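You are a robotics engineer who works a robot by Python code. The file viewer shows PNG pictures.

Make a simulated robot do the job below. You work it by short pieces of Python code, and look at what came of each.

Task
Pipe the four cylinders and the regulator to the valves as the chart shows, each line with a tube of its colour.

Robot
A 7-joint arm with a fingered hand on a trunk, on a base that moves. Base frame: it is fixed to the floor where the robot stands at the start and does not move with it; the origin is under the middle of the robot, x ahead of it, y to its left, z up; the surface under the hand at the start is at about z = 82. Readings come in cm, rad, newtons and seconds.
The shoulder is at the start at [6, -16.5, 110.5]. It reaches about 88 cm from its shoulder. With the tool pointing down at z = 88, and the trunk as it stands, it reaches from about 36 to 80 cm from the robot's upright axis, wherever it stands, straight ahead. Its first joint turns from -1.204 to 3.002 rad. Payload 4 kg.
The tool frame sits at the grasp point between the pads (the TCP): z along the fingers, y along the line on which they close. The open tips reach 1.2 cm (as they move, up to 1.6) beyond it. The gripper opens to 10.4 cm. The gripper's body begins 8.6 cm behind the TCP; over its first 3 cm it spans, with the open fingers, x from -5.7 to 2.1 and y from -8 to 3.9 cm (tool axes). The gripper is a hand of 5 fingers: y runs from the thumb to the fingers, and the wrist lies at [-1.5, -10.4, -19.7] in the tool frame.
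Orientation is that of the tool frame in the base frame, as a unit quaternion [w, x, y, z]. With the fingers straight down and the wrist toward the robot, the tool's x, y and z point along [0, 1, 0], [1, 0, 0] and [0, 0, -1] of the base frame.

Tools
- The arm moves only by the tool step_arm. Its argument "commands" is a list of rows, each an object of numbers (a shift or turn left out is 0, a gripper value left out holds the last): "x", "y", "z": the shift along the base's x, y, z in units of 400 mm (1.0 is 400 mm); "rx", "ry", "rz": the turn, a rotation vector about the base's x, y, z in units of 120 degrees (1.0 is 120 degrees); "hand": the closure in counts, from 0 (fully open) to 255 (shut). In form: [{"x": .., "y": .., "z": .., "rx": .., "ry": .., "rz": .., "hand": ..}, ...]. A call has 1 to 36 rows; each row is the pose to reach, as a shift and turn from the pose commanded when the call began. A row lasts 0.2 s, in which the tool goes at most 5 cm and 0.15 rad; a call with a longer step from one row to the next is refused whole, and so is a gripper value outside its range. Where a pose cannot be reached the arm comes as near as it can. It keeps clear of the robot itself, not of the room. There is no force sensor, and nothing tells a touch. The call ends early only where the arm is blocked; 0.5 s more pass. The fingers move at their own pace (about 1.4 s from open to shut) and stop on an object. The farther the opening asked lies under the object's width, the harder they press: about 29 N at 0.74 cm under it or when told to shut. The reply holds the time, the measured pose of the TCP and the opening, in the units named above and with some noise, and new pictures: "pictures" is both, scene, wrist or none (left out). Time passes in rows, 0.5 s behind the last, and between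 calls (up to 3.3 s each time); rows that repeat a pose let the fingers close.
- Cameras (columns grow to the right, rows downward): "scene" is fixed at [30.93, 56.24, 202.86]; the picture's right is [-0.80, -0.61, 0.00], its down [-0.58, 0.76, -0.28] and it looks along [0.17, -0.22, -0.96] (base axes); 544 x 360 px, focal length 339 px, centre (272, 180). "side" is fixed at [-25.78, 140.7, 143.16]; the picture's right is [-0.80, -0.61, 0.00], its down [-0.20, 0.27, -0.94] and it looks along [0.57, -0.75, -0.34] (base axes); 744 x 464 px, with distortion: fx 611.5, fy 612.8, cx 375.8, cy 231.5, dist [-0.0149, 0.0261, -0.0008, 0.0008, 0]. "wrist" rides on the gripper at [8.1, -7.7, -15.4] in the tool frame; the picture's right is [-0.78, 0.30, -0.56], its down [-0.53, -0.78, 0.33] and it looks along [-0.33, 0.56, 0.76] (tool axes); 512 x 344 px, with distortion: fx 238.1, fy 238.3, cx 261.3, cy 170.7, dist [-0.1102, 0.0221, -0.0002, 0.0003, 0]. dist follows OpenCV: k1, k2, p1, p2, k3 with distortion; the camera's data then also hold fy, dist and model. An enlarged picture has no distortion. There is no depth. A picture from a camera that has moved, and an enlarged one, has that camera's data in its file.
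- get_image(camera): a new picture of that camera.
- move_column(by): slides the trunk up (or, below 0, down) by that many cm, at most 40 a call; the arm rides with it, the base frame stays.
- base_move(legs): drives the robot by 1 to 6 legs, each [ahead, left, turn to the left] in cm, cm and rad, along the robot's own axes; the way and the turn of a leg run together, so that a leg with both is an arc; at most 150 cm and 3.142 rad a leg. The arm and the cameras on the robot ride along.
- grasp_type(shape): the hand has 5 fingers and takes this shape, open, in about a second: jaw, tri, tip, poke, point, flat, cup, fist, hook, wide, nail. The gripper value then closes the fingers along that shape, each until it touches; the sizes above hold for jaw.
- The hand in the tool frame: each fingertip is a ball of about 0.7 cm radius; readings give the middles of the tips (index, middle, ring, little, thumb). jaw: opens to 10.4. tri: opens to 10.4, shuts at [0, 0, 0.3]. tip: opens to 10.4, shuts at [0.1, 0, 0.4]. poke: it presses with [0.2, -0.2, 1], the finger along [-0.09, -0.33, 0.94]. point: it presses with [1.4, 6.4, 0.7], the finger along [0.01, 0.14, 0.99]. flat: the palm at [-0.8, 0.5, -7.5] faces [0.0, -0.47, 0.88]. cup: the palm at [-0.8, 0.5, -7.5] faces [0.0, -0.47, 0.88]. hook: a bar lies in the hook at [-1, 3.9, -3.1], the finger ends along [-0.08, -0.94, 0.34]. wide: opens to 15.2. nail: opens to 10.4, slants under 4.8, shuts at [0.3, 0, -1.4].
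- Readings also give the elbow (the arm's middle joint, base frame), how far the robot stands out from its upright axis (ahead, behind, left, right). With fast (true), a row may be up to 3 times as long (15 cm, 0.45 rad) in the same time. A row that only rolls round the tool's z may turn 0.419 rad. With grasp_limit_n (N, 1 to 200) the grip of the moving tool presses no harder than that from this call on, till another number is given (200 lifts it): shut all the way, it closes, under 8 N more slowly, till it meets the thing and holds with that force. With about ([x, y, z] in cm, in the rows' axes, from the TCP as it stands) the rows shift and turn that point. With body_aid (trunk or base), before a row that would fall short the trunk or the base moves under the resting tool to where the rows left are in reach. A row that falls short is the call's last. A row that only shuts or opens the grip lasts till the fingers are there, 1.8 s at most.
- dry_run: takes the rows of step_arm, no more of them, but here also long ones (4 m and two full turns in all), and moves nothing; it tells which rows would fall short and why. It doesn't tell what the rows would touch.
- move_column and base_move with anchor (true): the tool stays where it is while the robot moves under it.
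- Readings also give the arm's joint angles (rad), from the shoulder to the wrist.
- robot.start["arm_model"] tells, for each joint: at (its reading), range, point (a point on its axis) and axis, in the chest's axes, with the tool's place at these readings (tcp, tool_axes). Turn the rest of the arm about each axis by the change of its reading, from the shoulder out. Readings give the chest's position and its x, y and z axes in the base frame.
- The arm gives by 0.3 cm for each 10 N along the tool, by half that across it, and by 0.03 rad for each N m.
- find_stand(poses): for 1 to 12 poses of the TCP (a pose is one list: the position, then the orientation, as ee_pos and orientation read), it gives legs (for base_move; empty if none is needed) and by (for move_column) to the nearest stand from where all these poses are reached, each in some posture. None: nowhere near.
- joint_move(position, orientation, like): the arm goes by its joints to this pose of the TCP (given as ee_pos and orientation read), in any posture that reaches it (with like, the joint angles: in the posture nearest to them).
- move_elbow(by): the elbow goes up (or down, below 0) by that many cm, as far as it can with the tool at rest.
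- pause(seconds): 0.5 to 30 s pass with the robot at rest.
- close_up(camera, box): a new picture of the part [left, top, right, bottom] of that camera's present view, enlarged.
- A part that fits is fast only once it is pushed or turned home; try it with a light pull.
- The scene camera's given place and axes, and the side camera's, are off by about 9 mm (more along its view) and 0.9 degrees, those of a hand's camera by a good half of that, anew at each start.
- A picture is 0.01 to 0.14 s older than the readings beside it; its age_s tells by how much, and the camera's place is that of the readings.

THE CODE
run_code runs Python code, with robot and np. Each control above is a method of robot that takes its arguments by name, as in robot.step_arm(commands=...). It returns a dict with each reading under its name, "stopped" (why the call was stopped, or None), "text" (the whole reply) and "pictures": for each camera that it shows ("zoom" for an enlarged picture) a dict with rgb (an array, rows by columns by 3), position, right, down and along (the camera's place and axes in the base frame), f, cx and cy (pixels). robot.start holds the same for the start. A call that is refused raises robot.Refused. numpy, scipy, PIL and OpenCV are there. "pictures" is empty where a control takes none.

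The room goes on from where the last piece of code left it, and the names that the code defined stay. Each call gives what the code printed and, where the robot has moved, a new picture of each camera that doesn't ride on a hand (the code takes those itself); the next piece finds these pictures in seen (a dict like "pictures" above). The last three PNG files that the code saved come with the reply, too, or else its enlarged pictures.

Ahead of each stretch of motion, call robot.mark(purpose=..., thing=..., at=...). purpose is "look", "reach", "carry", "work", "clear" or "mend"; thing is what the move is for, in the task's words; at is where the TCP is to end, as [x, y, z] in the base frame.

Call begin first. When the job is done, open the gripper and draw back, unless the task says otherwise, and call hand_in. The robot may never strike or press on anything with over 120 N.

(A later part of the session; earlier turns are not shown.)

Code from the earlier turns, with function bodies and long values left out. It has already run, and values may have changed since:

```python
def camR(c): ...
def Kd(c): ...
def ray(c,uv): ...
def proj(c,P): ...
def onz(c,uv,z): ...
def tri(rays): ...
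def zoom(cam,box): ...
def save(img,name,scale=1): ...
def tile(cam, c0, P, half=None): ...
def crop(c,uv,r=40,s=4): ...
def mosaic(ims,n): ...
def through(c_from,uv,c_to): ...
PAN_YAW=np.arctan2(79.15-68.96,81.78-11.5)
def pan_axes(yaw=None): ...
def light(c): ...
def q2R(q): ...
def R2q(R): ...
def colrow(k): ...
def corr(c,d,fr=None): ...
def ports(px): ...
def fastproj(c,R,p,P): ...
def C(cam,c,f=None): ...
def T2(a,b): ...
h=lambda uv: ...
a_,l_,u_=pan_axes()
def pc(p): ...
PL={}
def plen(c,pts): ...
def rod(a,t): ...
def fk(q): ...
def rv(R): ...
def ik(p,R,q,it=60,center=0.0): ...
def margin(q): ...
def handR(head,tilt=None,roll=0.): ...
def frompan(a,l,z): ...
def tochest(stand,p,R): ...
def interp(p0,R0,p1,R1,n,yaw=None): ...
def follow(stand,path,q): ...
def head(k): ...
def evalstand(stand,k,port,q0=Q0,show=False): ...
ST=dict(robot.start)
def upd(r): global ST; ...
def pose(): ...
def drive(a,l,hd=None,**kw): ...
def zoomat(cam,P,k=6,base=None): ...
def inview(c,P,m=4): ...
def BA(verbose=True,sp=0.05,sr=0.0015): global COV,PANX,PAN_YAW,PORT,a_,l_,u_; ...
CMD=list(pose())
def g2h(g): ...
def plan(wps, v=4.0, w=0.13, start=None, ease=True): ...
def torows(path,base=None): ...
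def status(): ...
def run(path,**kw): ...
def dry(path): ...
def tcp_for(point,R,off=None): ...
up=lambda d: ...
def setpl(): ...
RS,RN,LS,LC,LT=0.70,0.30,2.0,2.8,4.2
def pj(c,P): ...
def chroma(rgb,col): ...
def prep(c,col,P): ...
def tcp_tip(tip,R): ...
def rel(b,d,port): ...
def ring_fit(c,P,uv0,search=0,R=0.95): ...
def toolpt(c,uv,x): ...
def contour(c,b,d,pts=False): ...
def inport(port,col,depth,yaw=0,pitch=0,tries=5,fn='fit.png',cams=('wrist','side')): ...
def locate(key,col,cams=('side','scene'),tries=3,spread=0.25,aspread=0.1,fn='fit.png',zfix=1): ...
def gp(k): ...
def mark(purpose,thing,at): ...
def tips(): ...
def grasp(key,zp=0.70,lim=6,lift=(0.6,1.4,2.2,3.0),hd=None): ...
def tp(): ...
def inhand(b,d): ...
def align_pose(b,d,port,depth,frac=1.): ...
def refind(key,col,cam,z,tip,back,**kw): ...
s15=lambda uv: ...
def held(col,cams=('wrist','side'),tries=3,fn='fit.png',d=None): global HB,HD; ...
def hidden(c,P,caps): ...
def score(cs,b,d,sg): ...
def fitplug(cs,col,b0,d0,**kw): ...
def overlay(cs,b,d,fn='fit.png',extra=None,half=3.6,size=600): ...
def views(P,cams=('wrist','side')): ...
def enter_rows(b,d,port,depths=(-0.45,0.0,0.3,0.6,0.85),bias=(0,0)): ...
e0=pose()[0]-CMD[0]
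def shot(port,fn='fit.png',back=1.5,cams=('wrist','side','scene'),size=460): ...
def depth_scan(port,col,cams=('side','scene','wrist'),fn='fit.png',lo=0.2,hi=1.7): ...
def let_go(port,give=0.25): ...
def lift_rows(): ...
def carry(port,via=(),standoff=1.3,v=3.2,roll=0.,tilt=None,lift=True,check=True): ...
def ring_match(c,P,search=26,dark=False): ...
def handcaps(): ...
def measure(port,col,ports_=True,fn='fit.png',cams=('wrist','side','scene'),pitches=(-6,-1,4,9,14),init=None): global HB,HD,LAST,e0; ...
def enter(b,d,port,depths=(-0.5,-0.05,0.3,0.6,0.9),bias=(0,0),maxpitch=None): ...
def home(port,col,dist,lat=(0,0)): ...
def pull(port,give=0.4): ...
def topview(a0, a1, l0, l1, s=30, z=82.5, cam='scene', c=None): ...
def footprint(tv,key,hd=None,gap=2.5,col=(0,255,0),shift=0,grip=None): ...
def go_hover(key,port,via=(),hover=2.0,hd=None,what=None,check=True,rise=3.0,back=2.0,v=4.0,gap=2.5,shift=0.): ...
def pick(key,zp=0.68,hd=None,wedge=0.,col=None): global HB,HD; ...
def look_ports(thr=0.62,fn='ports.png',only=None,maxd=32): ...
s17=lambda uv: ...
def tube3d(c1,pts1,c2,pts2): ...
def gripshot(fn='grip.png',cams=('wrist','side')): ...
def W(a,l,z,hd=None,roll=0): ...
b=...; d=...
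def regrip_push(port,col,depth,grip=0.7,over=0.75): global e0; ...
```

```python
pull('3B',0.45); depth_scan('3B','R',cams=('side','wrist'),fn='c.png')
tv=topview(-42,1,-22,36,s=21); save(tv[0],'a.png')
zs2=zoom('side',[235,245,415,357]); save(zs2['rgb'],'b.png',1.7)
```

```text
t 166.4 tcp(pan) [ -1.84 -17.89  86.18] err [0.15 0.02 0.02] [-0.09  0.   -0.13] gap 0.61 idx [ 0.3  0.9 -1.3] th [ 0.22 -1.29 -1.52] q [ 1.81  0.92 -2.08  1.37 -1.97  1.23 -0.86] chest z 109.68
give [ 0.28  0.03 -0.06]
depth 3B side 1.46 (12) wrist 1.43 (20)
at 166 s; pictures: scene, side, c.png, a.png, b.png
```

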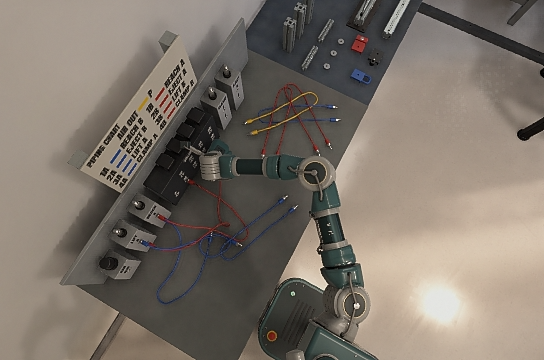

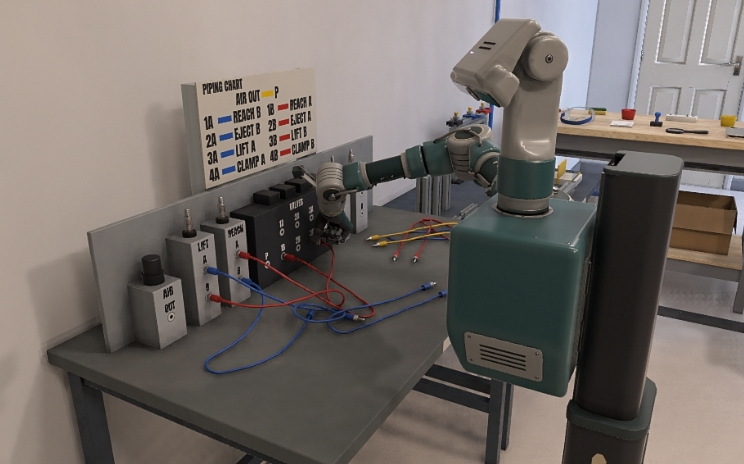

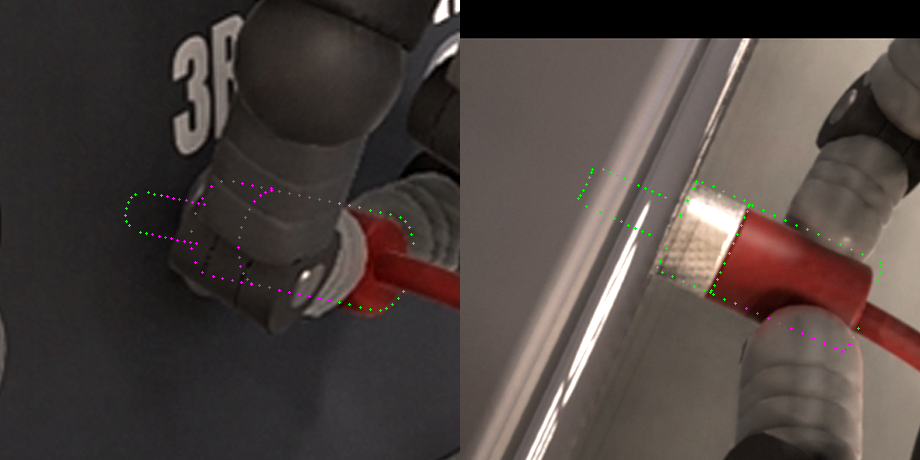

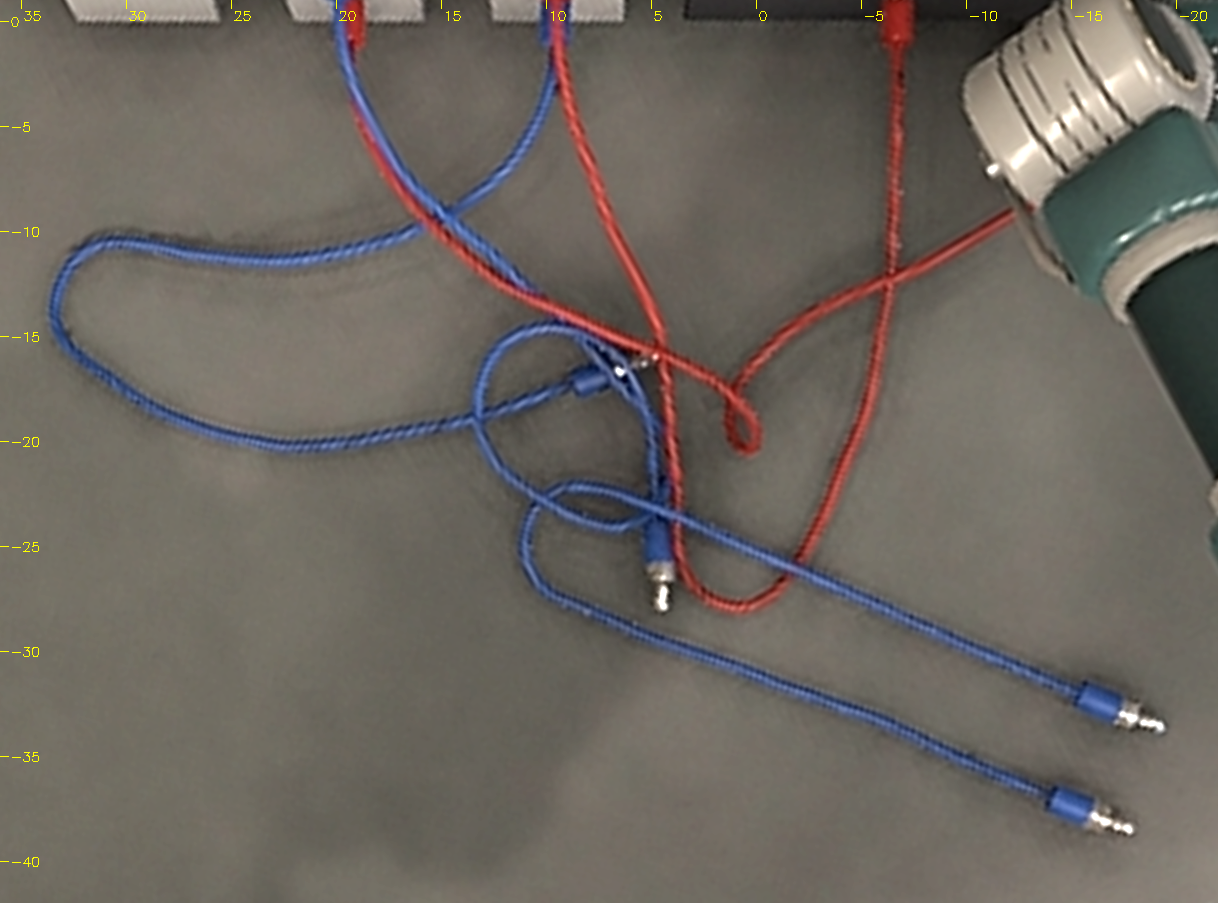

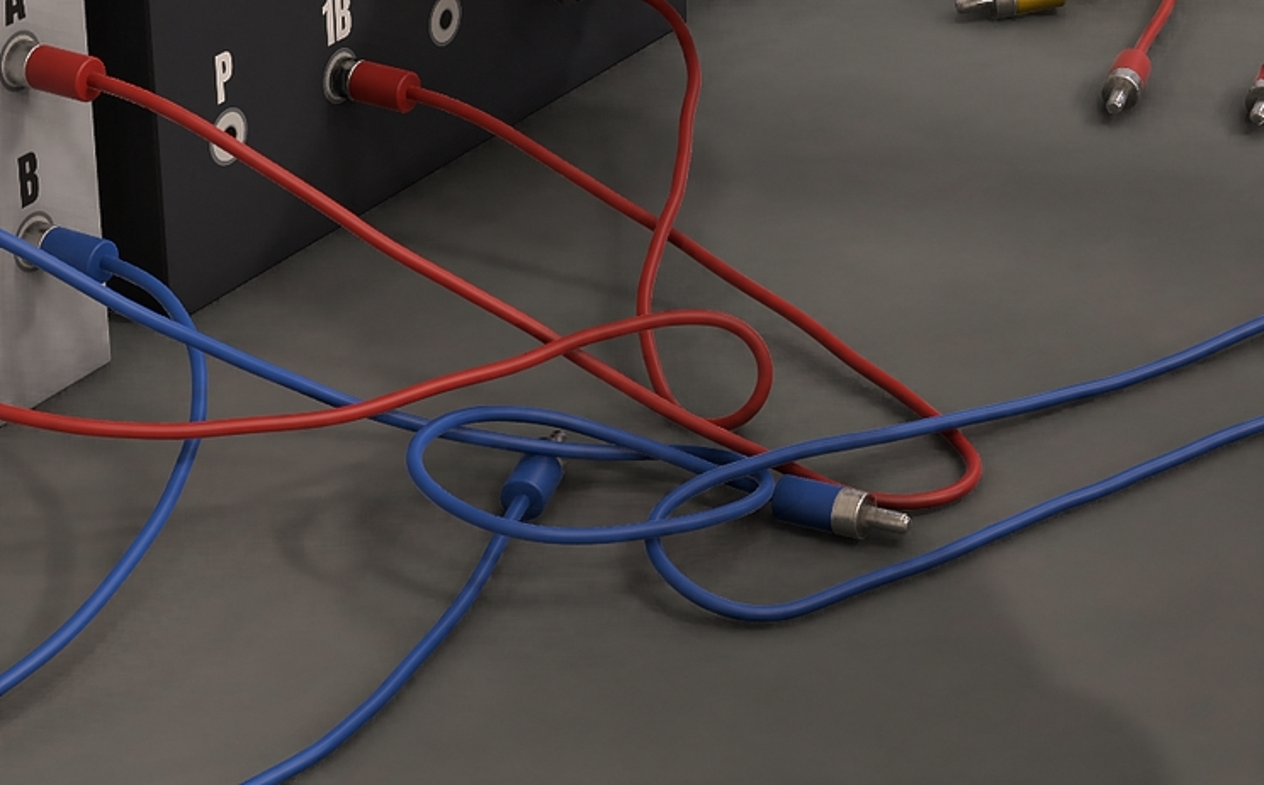

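```python
zs3=zoom('side',[285,285,385,347]); zc3=zoom('scene',[192,212,262,258]); save(zs3['rgb'],'a.png',1.7); save(zc3['rgb'],'b.png',2)
PL['B2a']=(frompan(-28,4.4,82.7),frompan(-23.8,4.7,83))
b,d=locate('B2a','B',zfix=None,tries=8,spread=0.3); print(pc(b+LT*d))
qn=np.array(ST['joint angles'])
def evalpick(stand,k,port,hd,q0):
    pg=gp(k); pi=PORT[port]-2*a_; Ri=handR(PAN_YAW); ps,Rs=fk(q0)[:2]; pcI,RcI=tochest(stand,tcp_for(pi,Ri),Ri); q=q0
    for p,R in interp(ps,Rs,pcI,RcI,8): q,e=ik(p,R,q,it=15,center=.15)
    path=[]
    for s in np.linspace(0,1,12): R=handR(PAN_YAW+(hd-PAN_YAW)*s); path.append((tcp_for(pi+(pg-pi)*s,R),R))
    o=follow(stand,path,q); m=min(margin(q).min() for q,e in o); er=max(e for q,e in o)
    return round(float(m),2) if er<0.5 else None,o[-1][0]
for l in (22,12,2,-8):
    s=frompan(-68,l,0); print(l,evalpick((s[0],s[1],PAN_YAW,110),'B2a','3A',np.radians(-172),qn),evalpick((s[0],s[1],PAN_YAW,110),'R2a','2B',head('R2a'),qn),evalpick((s[0],s[1],PAN_YAW,110),'Y1','P',head('Y1'),qn)[0])
```

```text
B2a score 98 back [-23.99   4.82  82.7 ] head -167.3 pitch 0.6
[-28.18   4.49  82.75]
22 (0.04, array([ 1.42,  1.04, -1.7 ,  1.66, -0.9 ,  1.26,  2.13])) (None, array([ 0.63,  1.1 , -0.27,  0.86, -1.4 ,  1.43, -3.  ])) 0.23
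12 (0.05, array([ 1.46,  0.85, -1.76,  1.72, -0.93,  1.09,  2.31])) (None, array([ 0.51,  1.34, -0.6 ,  1.37, -1.12,  1.02, -3.  ])) 0.39
2 (0.02, array([ 1.53,  0.6 , -1.84,  1.69, -0.91,  0.93,  2.45])) (None, array([ 0.82,  1.39, -1.05,  1.69, -1.23,  0.76, -3.  ])) 0.35
-8 (None, array([ 1.57,  0.33, -1.9 ,  1.56, -0.85,  0.82,  2.54])) (0.14, array([ 1.19,  1.31, -1.48,  1.9 , -1.54,  0.63, -2.86])) 0.17
at 166 s; pictures: a.png, b.png, fit.png
```

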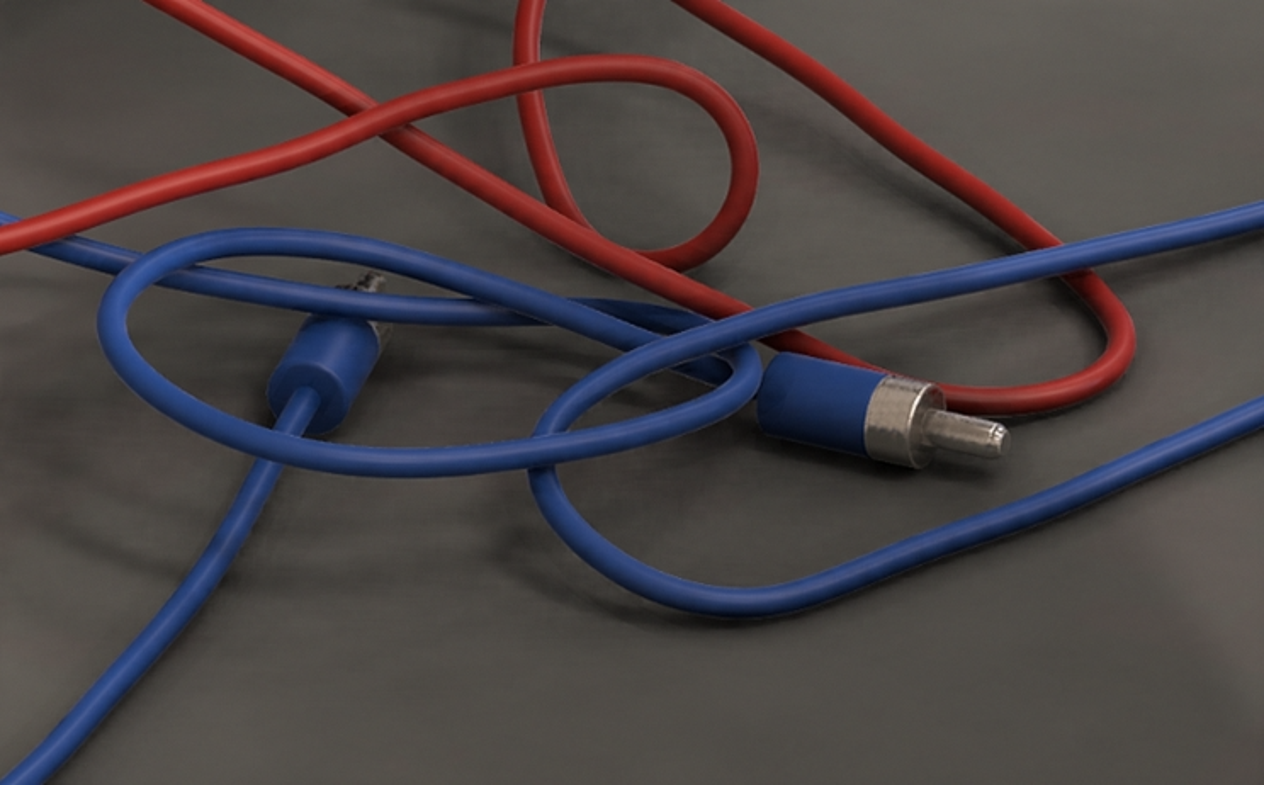

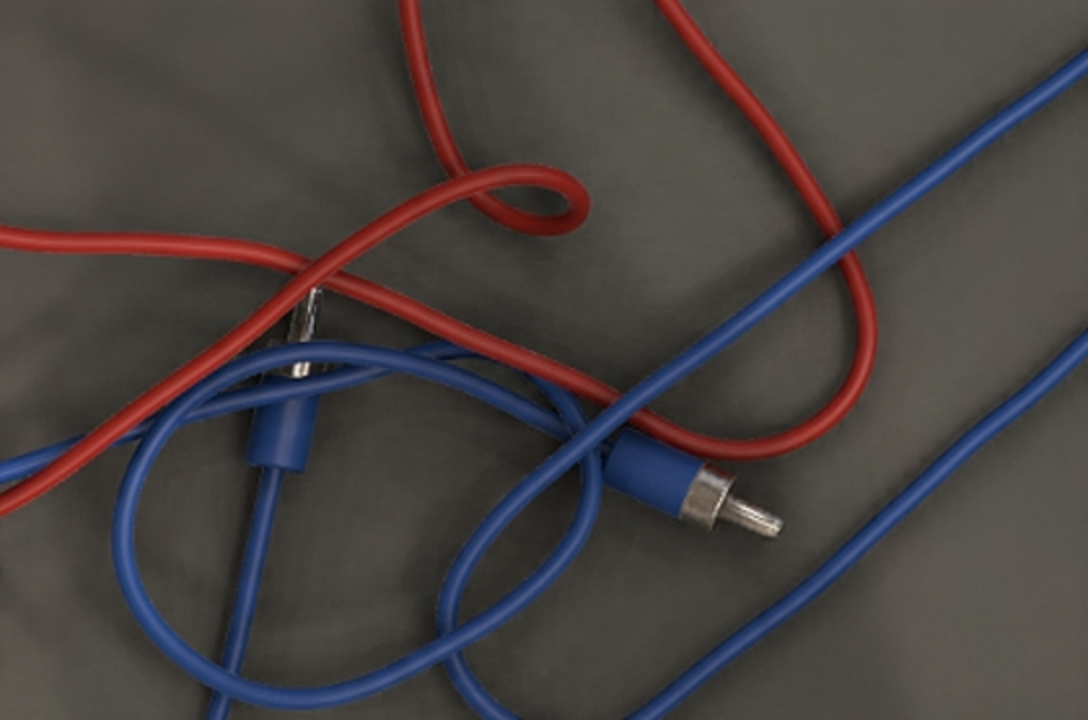

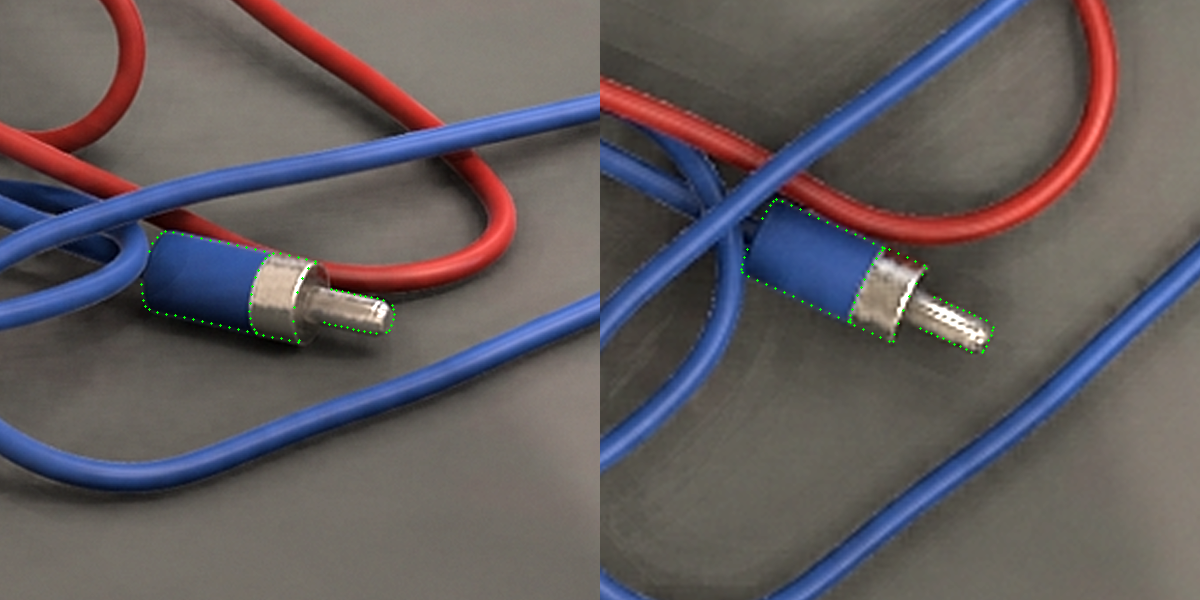

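```python
GRIP=0.8
sc=robot.get_image(camera='scene')['pictures']['scene']; sd=robot.get_image(camera='side')['pictures']['side']
save(sc['rgb'],'scene.png',2); save(sd['rgb'],'side.png',2)
for k,v in PL.items(): print(k,pc(v[1]),pc(v[0]),np.degrees(head(k)).round(0))
```

```text
Y1 [ -7.57 -38.9   82.7 ] [ -4.99 -35.66  82.7 ] 60.0
Y2 [-11.78 -35.79  82.7 ] [ -8.86 -32.78  82.7 ] 54.0
R2a [-17.46 -30.69  82.7 ] [-18.86 -26.55  82.7 ] 117.0
R2b [-22.54 -32.33  82.7 ] [-23.74 -28.16  82.7 ] 114.0
R3a [-33.62 -41.26  82.7 ] [-36.98 -38.65  82.7 ] 151.0
R3b [-36.38 -45.75  82.7 ] [-39.77 -43.04  82.7 ] 150.0
B1a [-30.86 -58.57  82.7 ] [-34.64 -60.1   82.7 ] -150.0
B1b [-34.21 -53.85  82.7 ] [-37.86 -55.78  82.7 ] -144.0
B2a [-23.99   4.82  82.7 ] [-28.18   4.49  82.75] -167.0
B2b [-6.15 -1.58 82.7 ] [-1.99 -2.14 82.7 ] 1.0
B3a [-31.95 -15.19  82.7 ] [-33.19 -19.2   82.7 ] -99.0
B3b [-37.16 -15.21  82.7 ] [-39.6  -18.63  82.7 ] -117.0
R4a [-19.55  14.45  82.7 ] [-22.25  11.23  82.7 ] -122.0
R4b [-27.91  13.84  82.7 ] [-25.57  10.35  82.7 ] -48.0
B4a [-16.61  28.38  82.7 ] [-12.75  26.71  82.7 ] -15.0
B4b [-17.78   9.3   82.7 ] [-16.14   5.43  82.7 ] -59.0
R1a [-7.21  1.36 82.7 ] [-7.84  5.53 82.7 ] 107.0
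R1b [-12.34  -1.74  82.7 ] [-11.8    2.43  82.7 ] 91.0
at 166 s; pictures: scene.png, side.png
```

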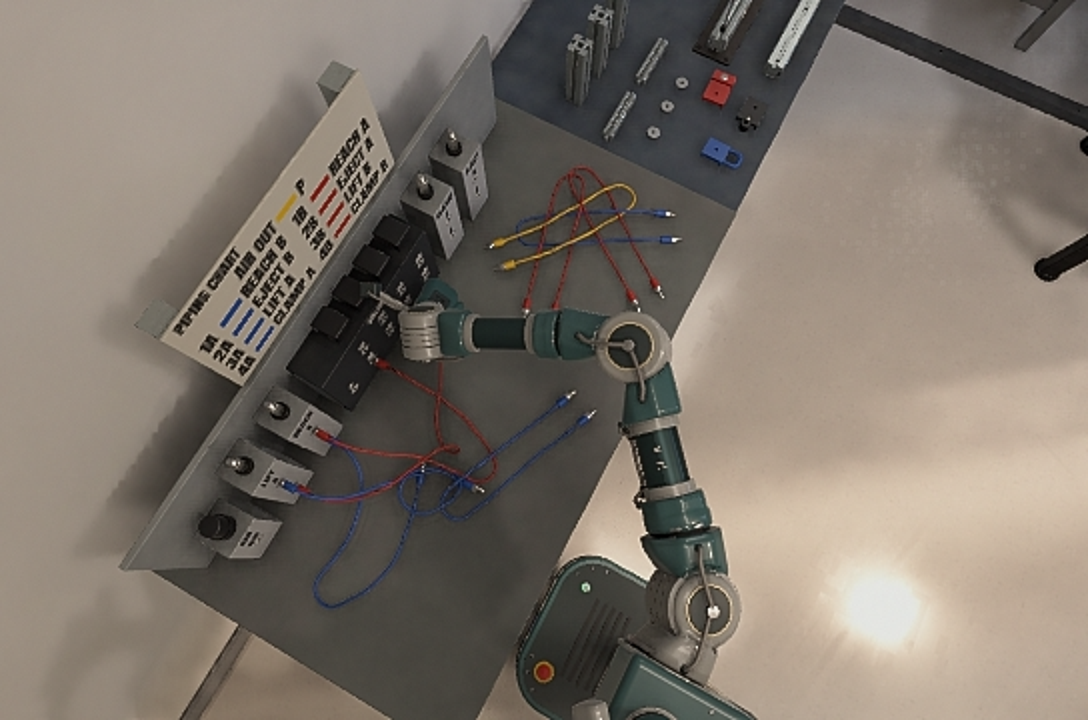

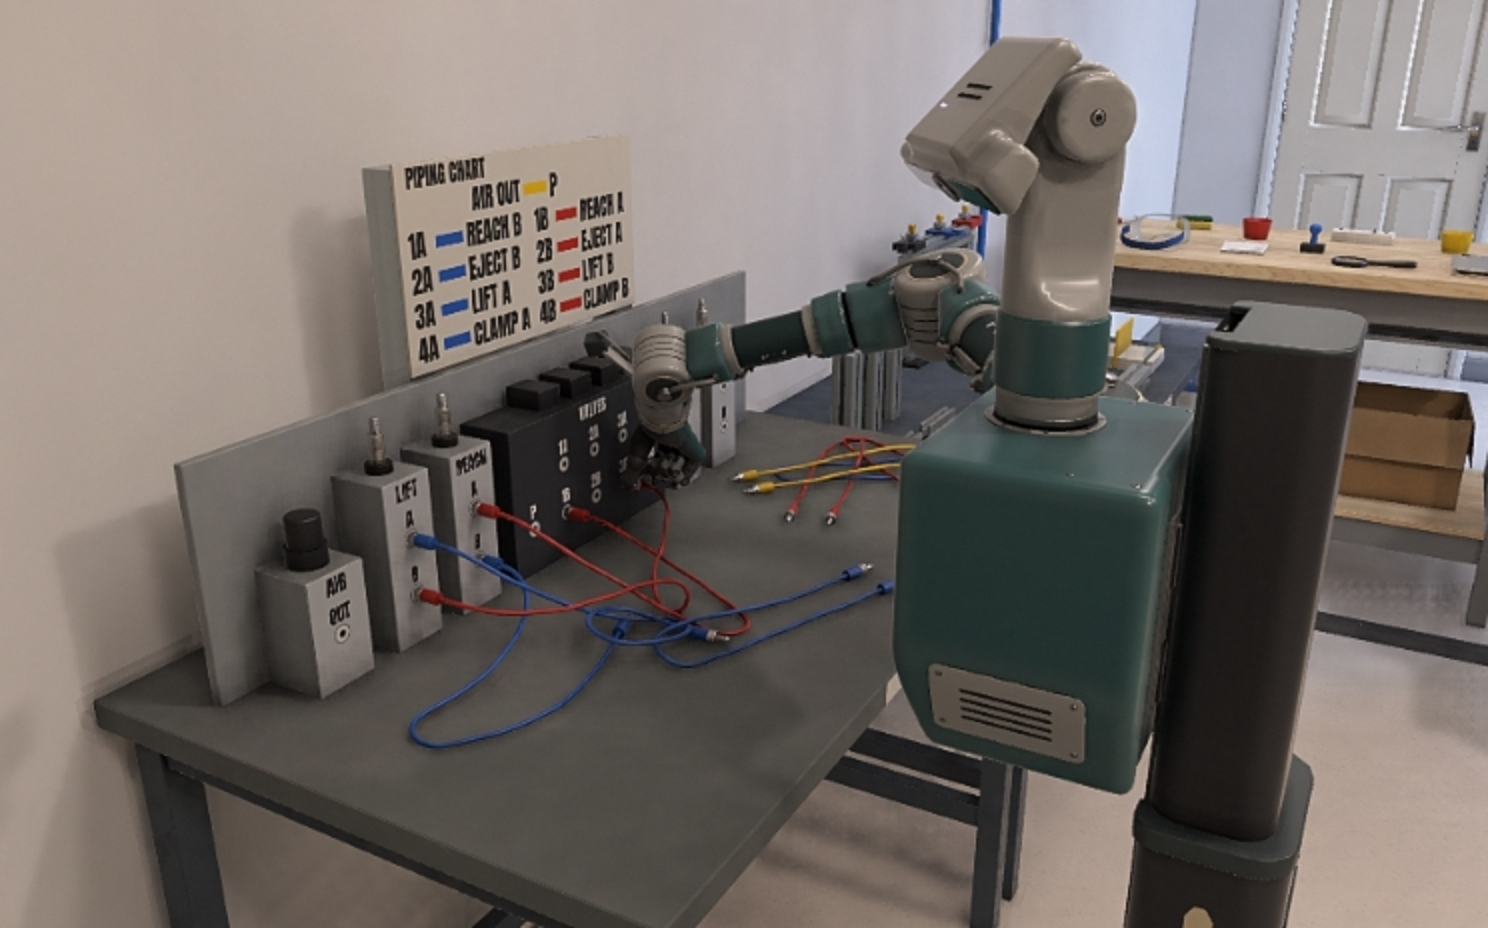

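```python
tv=topview(-45,2,-25,35,s=20); footprint(tv,'B2a'); footprint(tv,'B4b'); footprint(tv,'B3a'); save(tv[0],'left.png')
tv2=topview(-45,2,-70,-15,s=20); 
for k in ['Y1','Y2','R2a']: footprint(tv2,k)
save(tv2[0],'right.png')
zs=zoom('side',[250,250,440,370]); save(np.clip(zs['rgb']*1.4,0,255),'zs.png',2)
```

```text
at 166 s; pictures: left.png, right.png, zs.png
```

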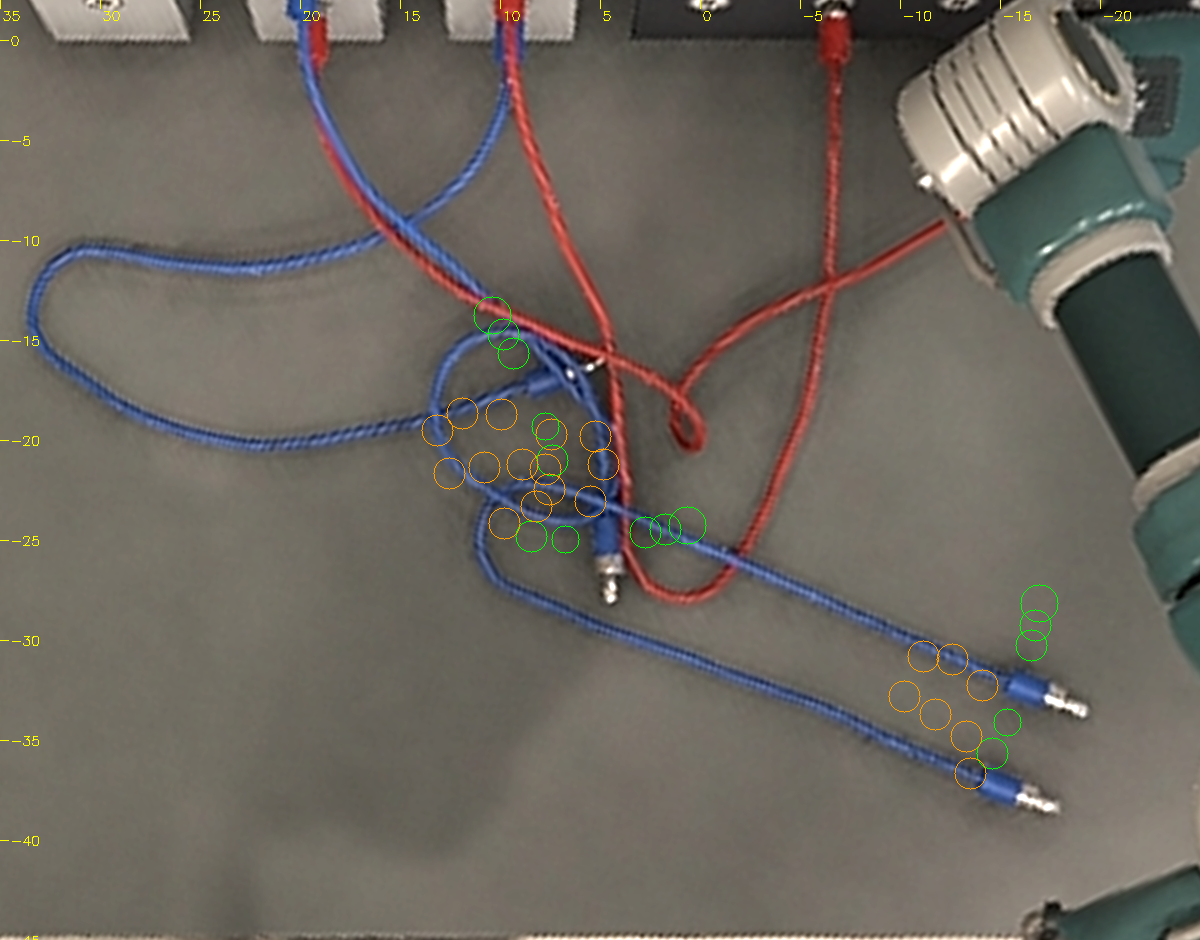

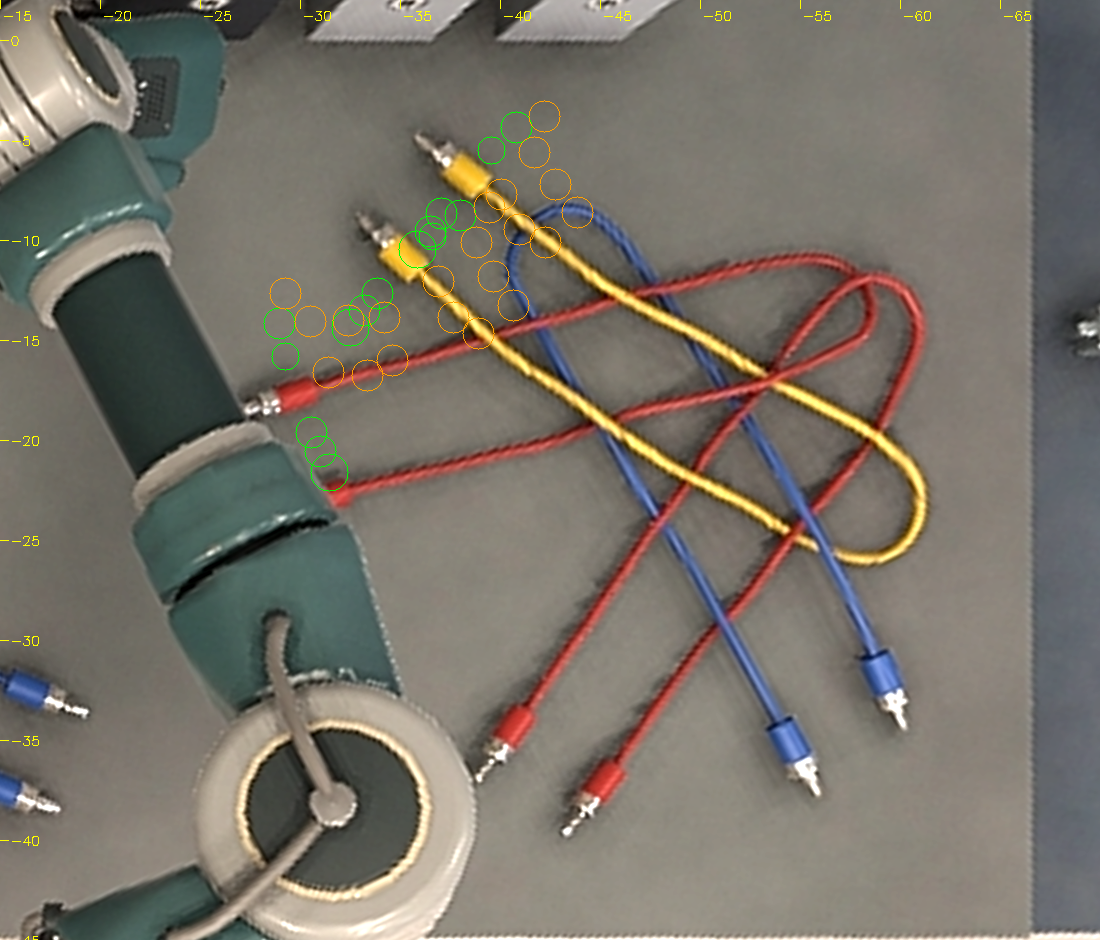

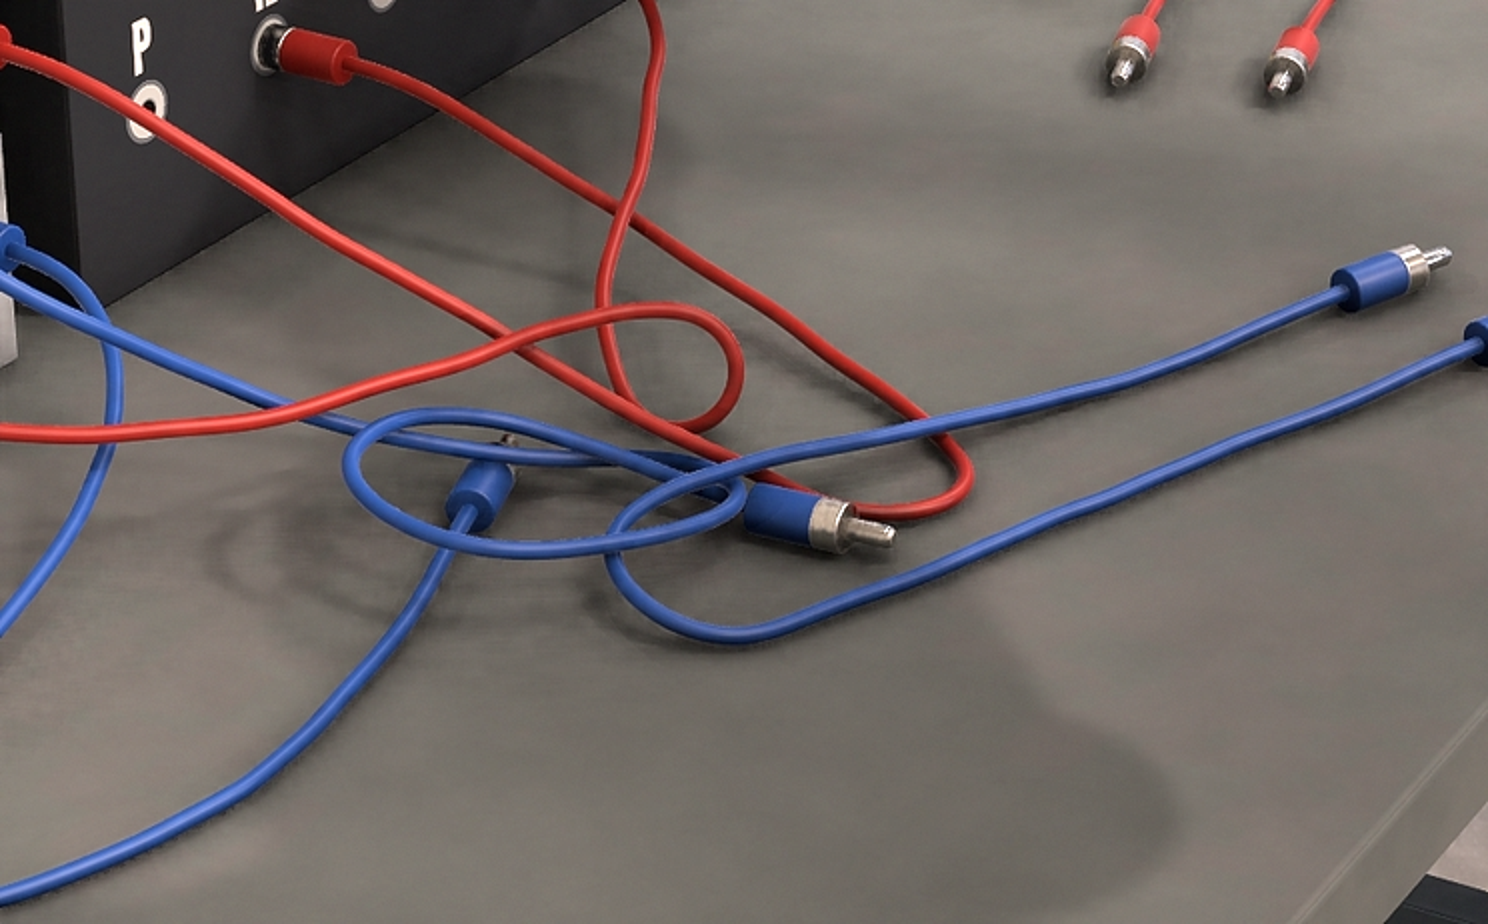

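```python
locate('Y1','y' if False else 'yellow') if False else None
x,y,th=ST['robot x, y, heading']; print(pc([x,y,0]))
zs=zoomat('side',frompan(-18,-48,83),k=5); save(np.clip(zs['rgb']*1.4,0,255),'zs.png',2)
zt=zoomat('scene',frompan(-18,-52,83),k=6); save(np.clip(zt['rgb']*1.4,0,255),'zt.png',2)
```

```text
[-67.86  21.88   0.  ]
at 166 s; pictures: zs.png, zt.png
```

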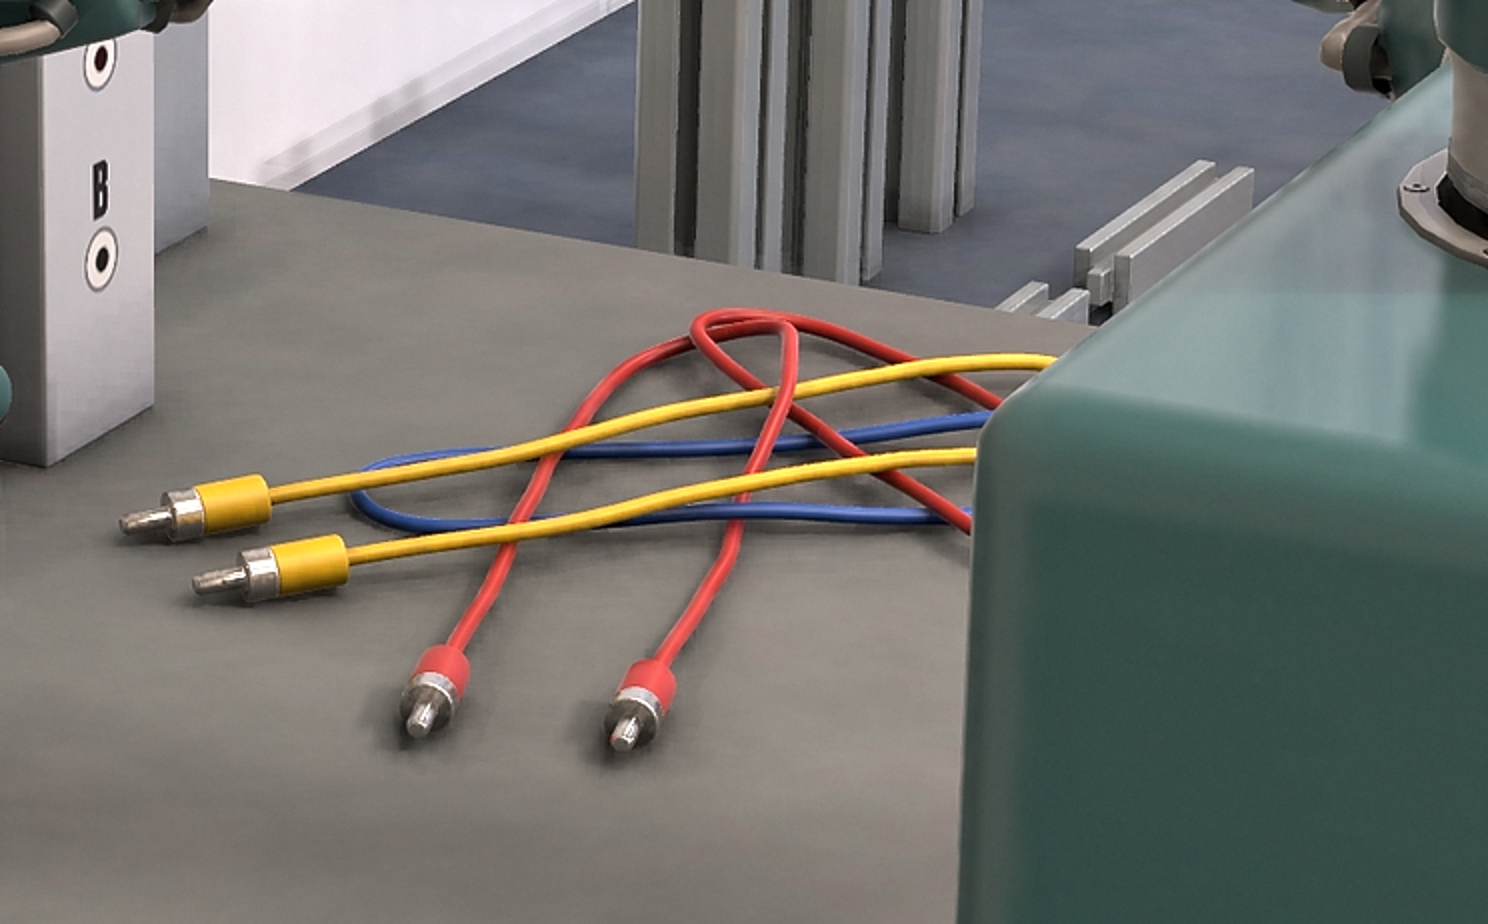

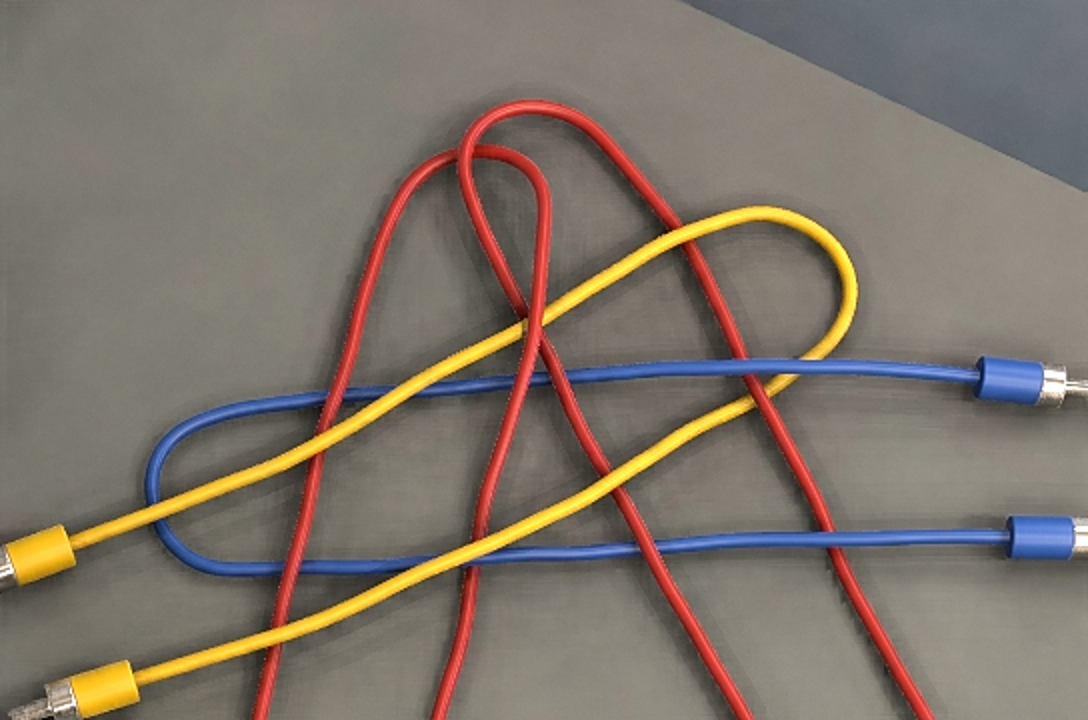

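```python
zt=zoomat('scene',frompan(-10,-36,83),k=6)
PL['Y2']=(frompan(-8.6,-32.8,82.7),frompan(-11.5,-35.9,82.7))
locate('Y2','Y',fn='fit.png')
x,y,th=ST['robot x, y, heading']; q0=np.array(ST['joint angles'])
print(evalpick((x,y,th,109.7),'Y2','AIR',head('Y2'),q0))
tv=topview(-22,2,-48,-22,s=35); footprint(tv,'Y2',gap=2.3); save(tv[0],'tv.png')
```

```text
Y2 score 71 back [-11.7  -35.77  82.7 ] head 54.6 pitch 0.0
(0.21, array([ 1.19,  1.42, -1.46,  1.27, -1.73,  0.58, -2.28]))
at 166 s; pictures: fit.png, tv.png
```

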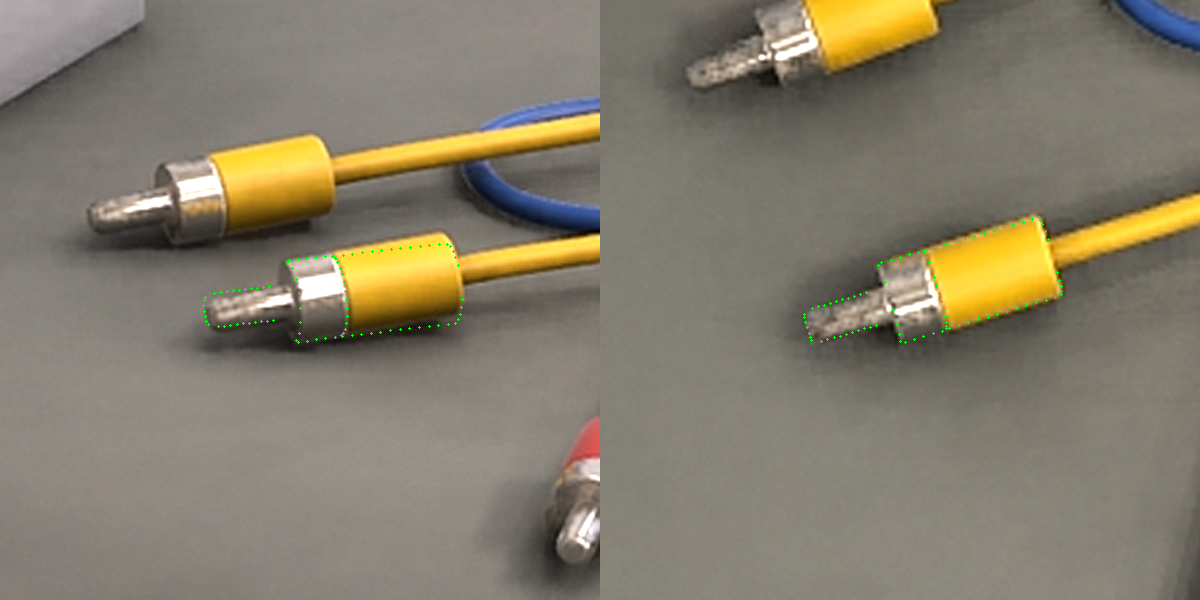

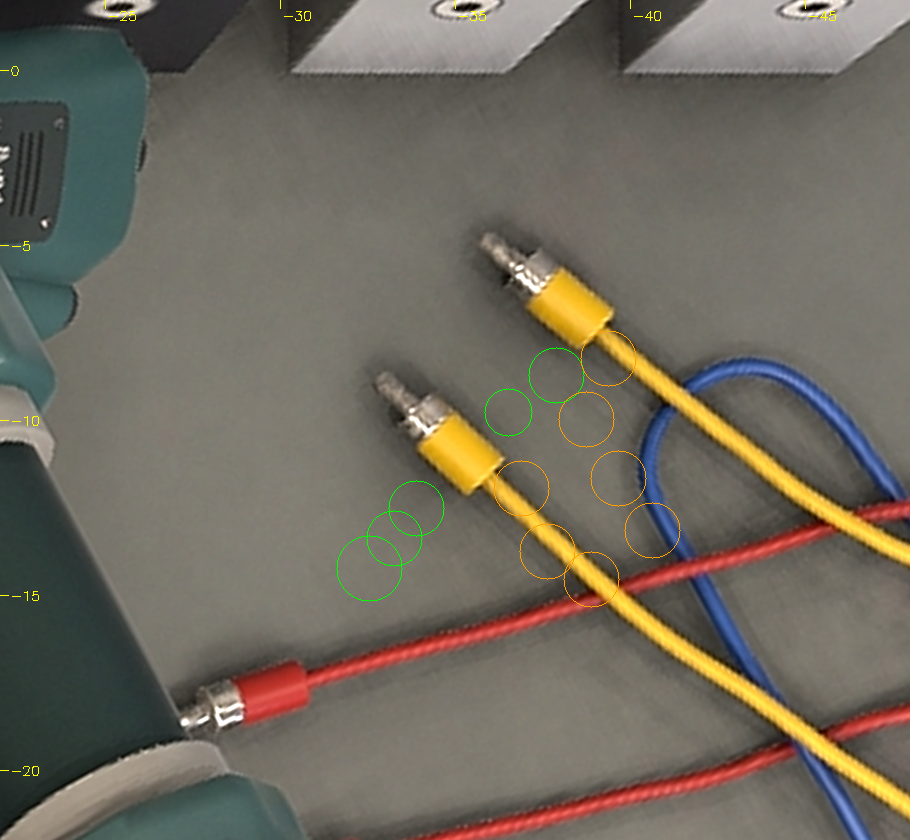

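```python
ok=go_hover('Y2','3B',via=[W(-8,-27,90.5,35,4)],gap=2.3,what='yellow tube, first plug')
if ok:
    locate('Y2','Y',cams=('wrist','side'))
    print(depth_scan('3B','R',cams=('side','scene'),fn='d.png'))
```

```text
t 169.7 tcp(pan) [-10.87 -35.04  83.2 ] err [-0.02 -0.02 -0.05] [ 0.18 -0.22 -0.05] gap 2.34 idx [ 0.25  1.85 -1.31] th [ 0.21 -2.03 -1.47] q [ 1.76  1.41 -2.08  1.31 -1.68  0.55 -2.22] chest z 110.0
Y2 score 69 back [-11.72 -35.82  82.7 ] head 55.6 pitch 0.0
depth 3B side 1.34 (39) scene 1.34 (43)
[(np.float64(38.590680101737355), np.float64(1.3399999999999999)), (np.float64(42.53316306425287), np.float64(1.3399999999999999))]
at 170 s; pictures: scene, side, fit.png, d.png
```

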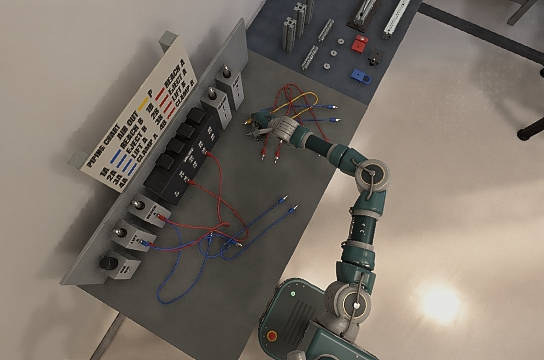

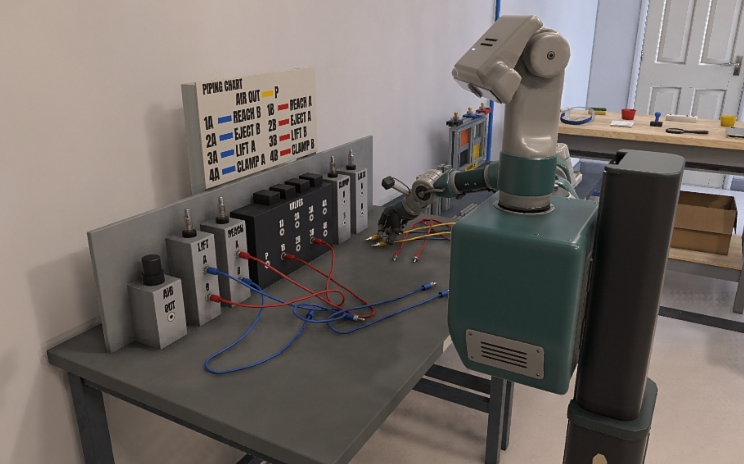

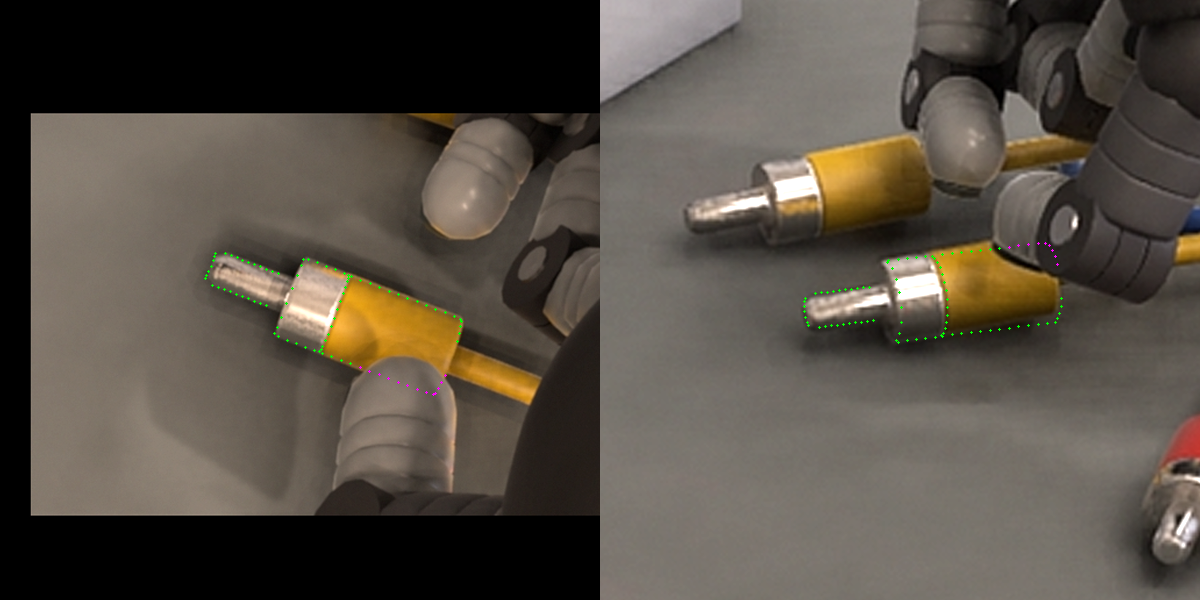

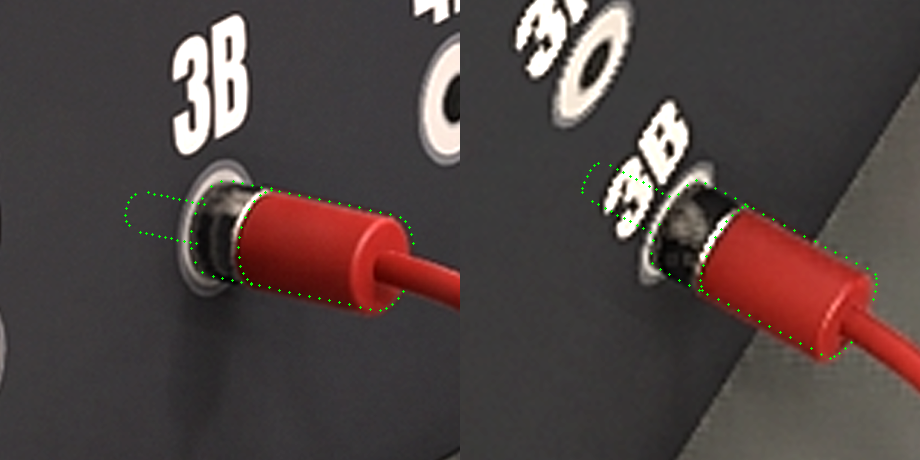

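```python
dist=pick('Y2',zp=0.72,col='Y')
```

```text
t 171.9 tcp(pan) [-10.64 -35.02  81.45] err [0.23 0.07 0.18] [ 0.19 -0.32 -0.1 ] gap 0.95 idx [ 0.34  1.03 -1.39] th [ 0.33 -1.43 -1.42] q [ 1.71  1.38 -2.09  1.27 -1.63  0.49 -2.26] chest z 110.0
tips [-10.04 -35.88  82.87] [-11.86 -34.22  82.89] dist 2.46
at 172 s; pictures: scene, side, grip.png
```

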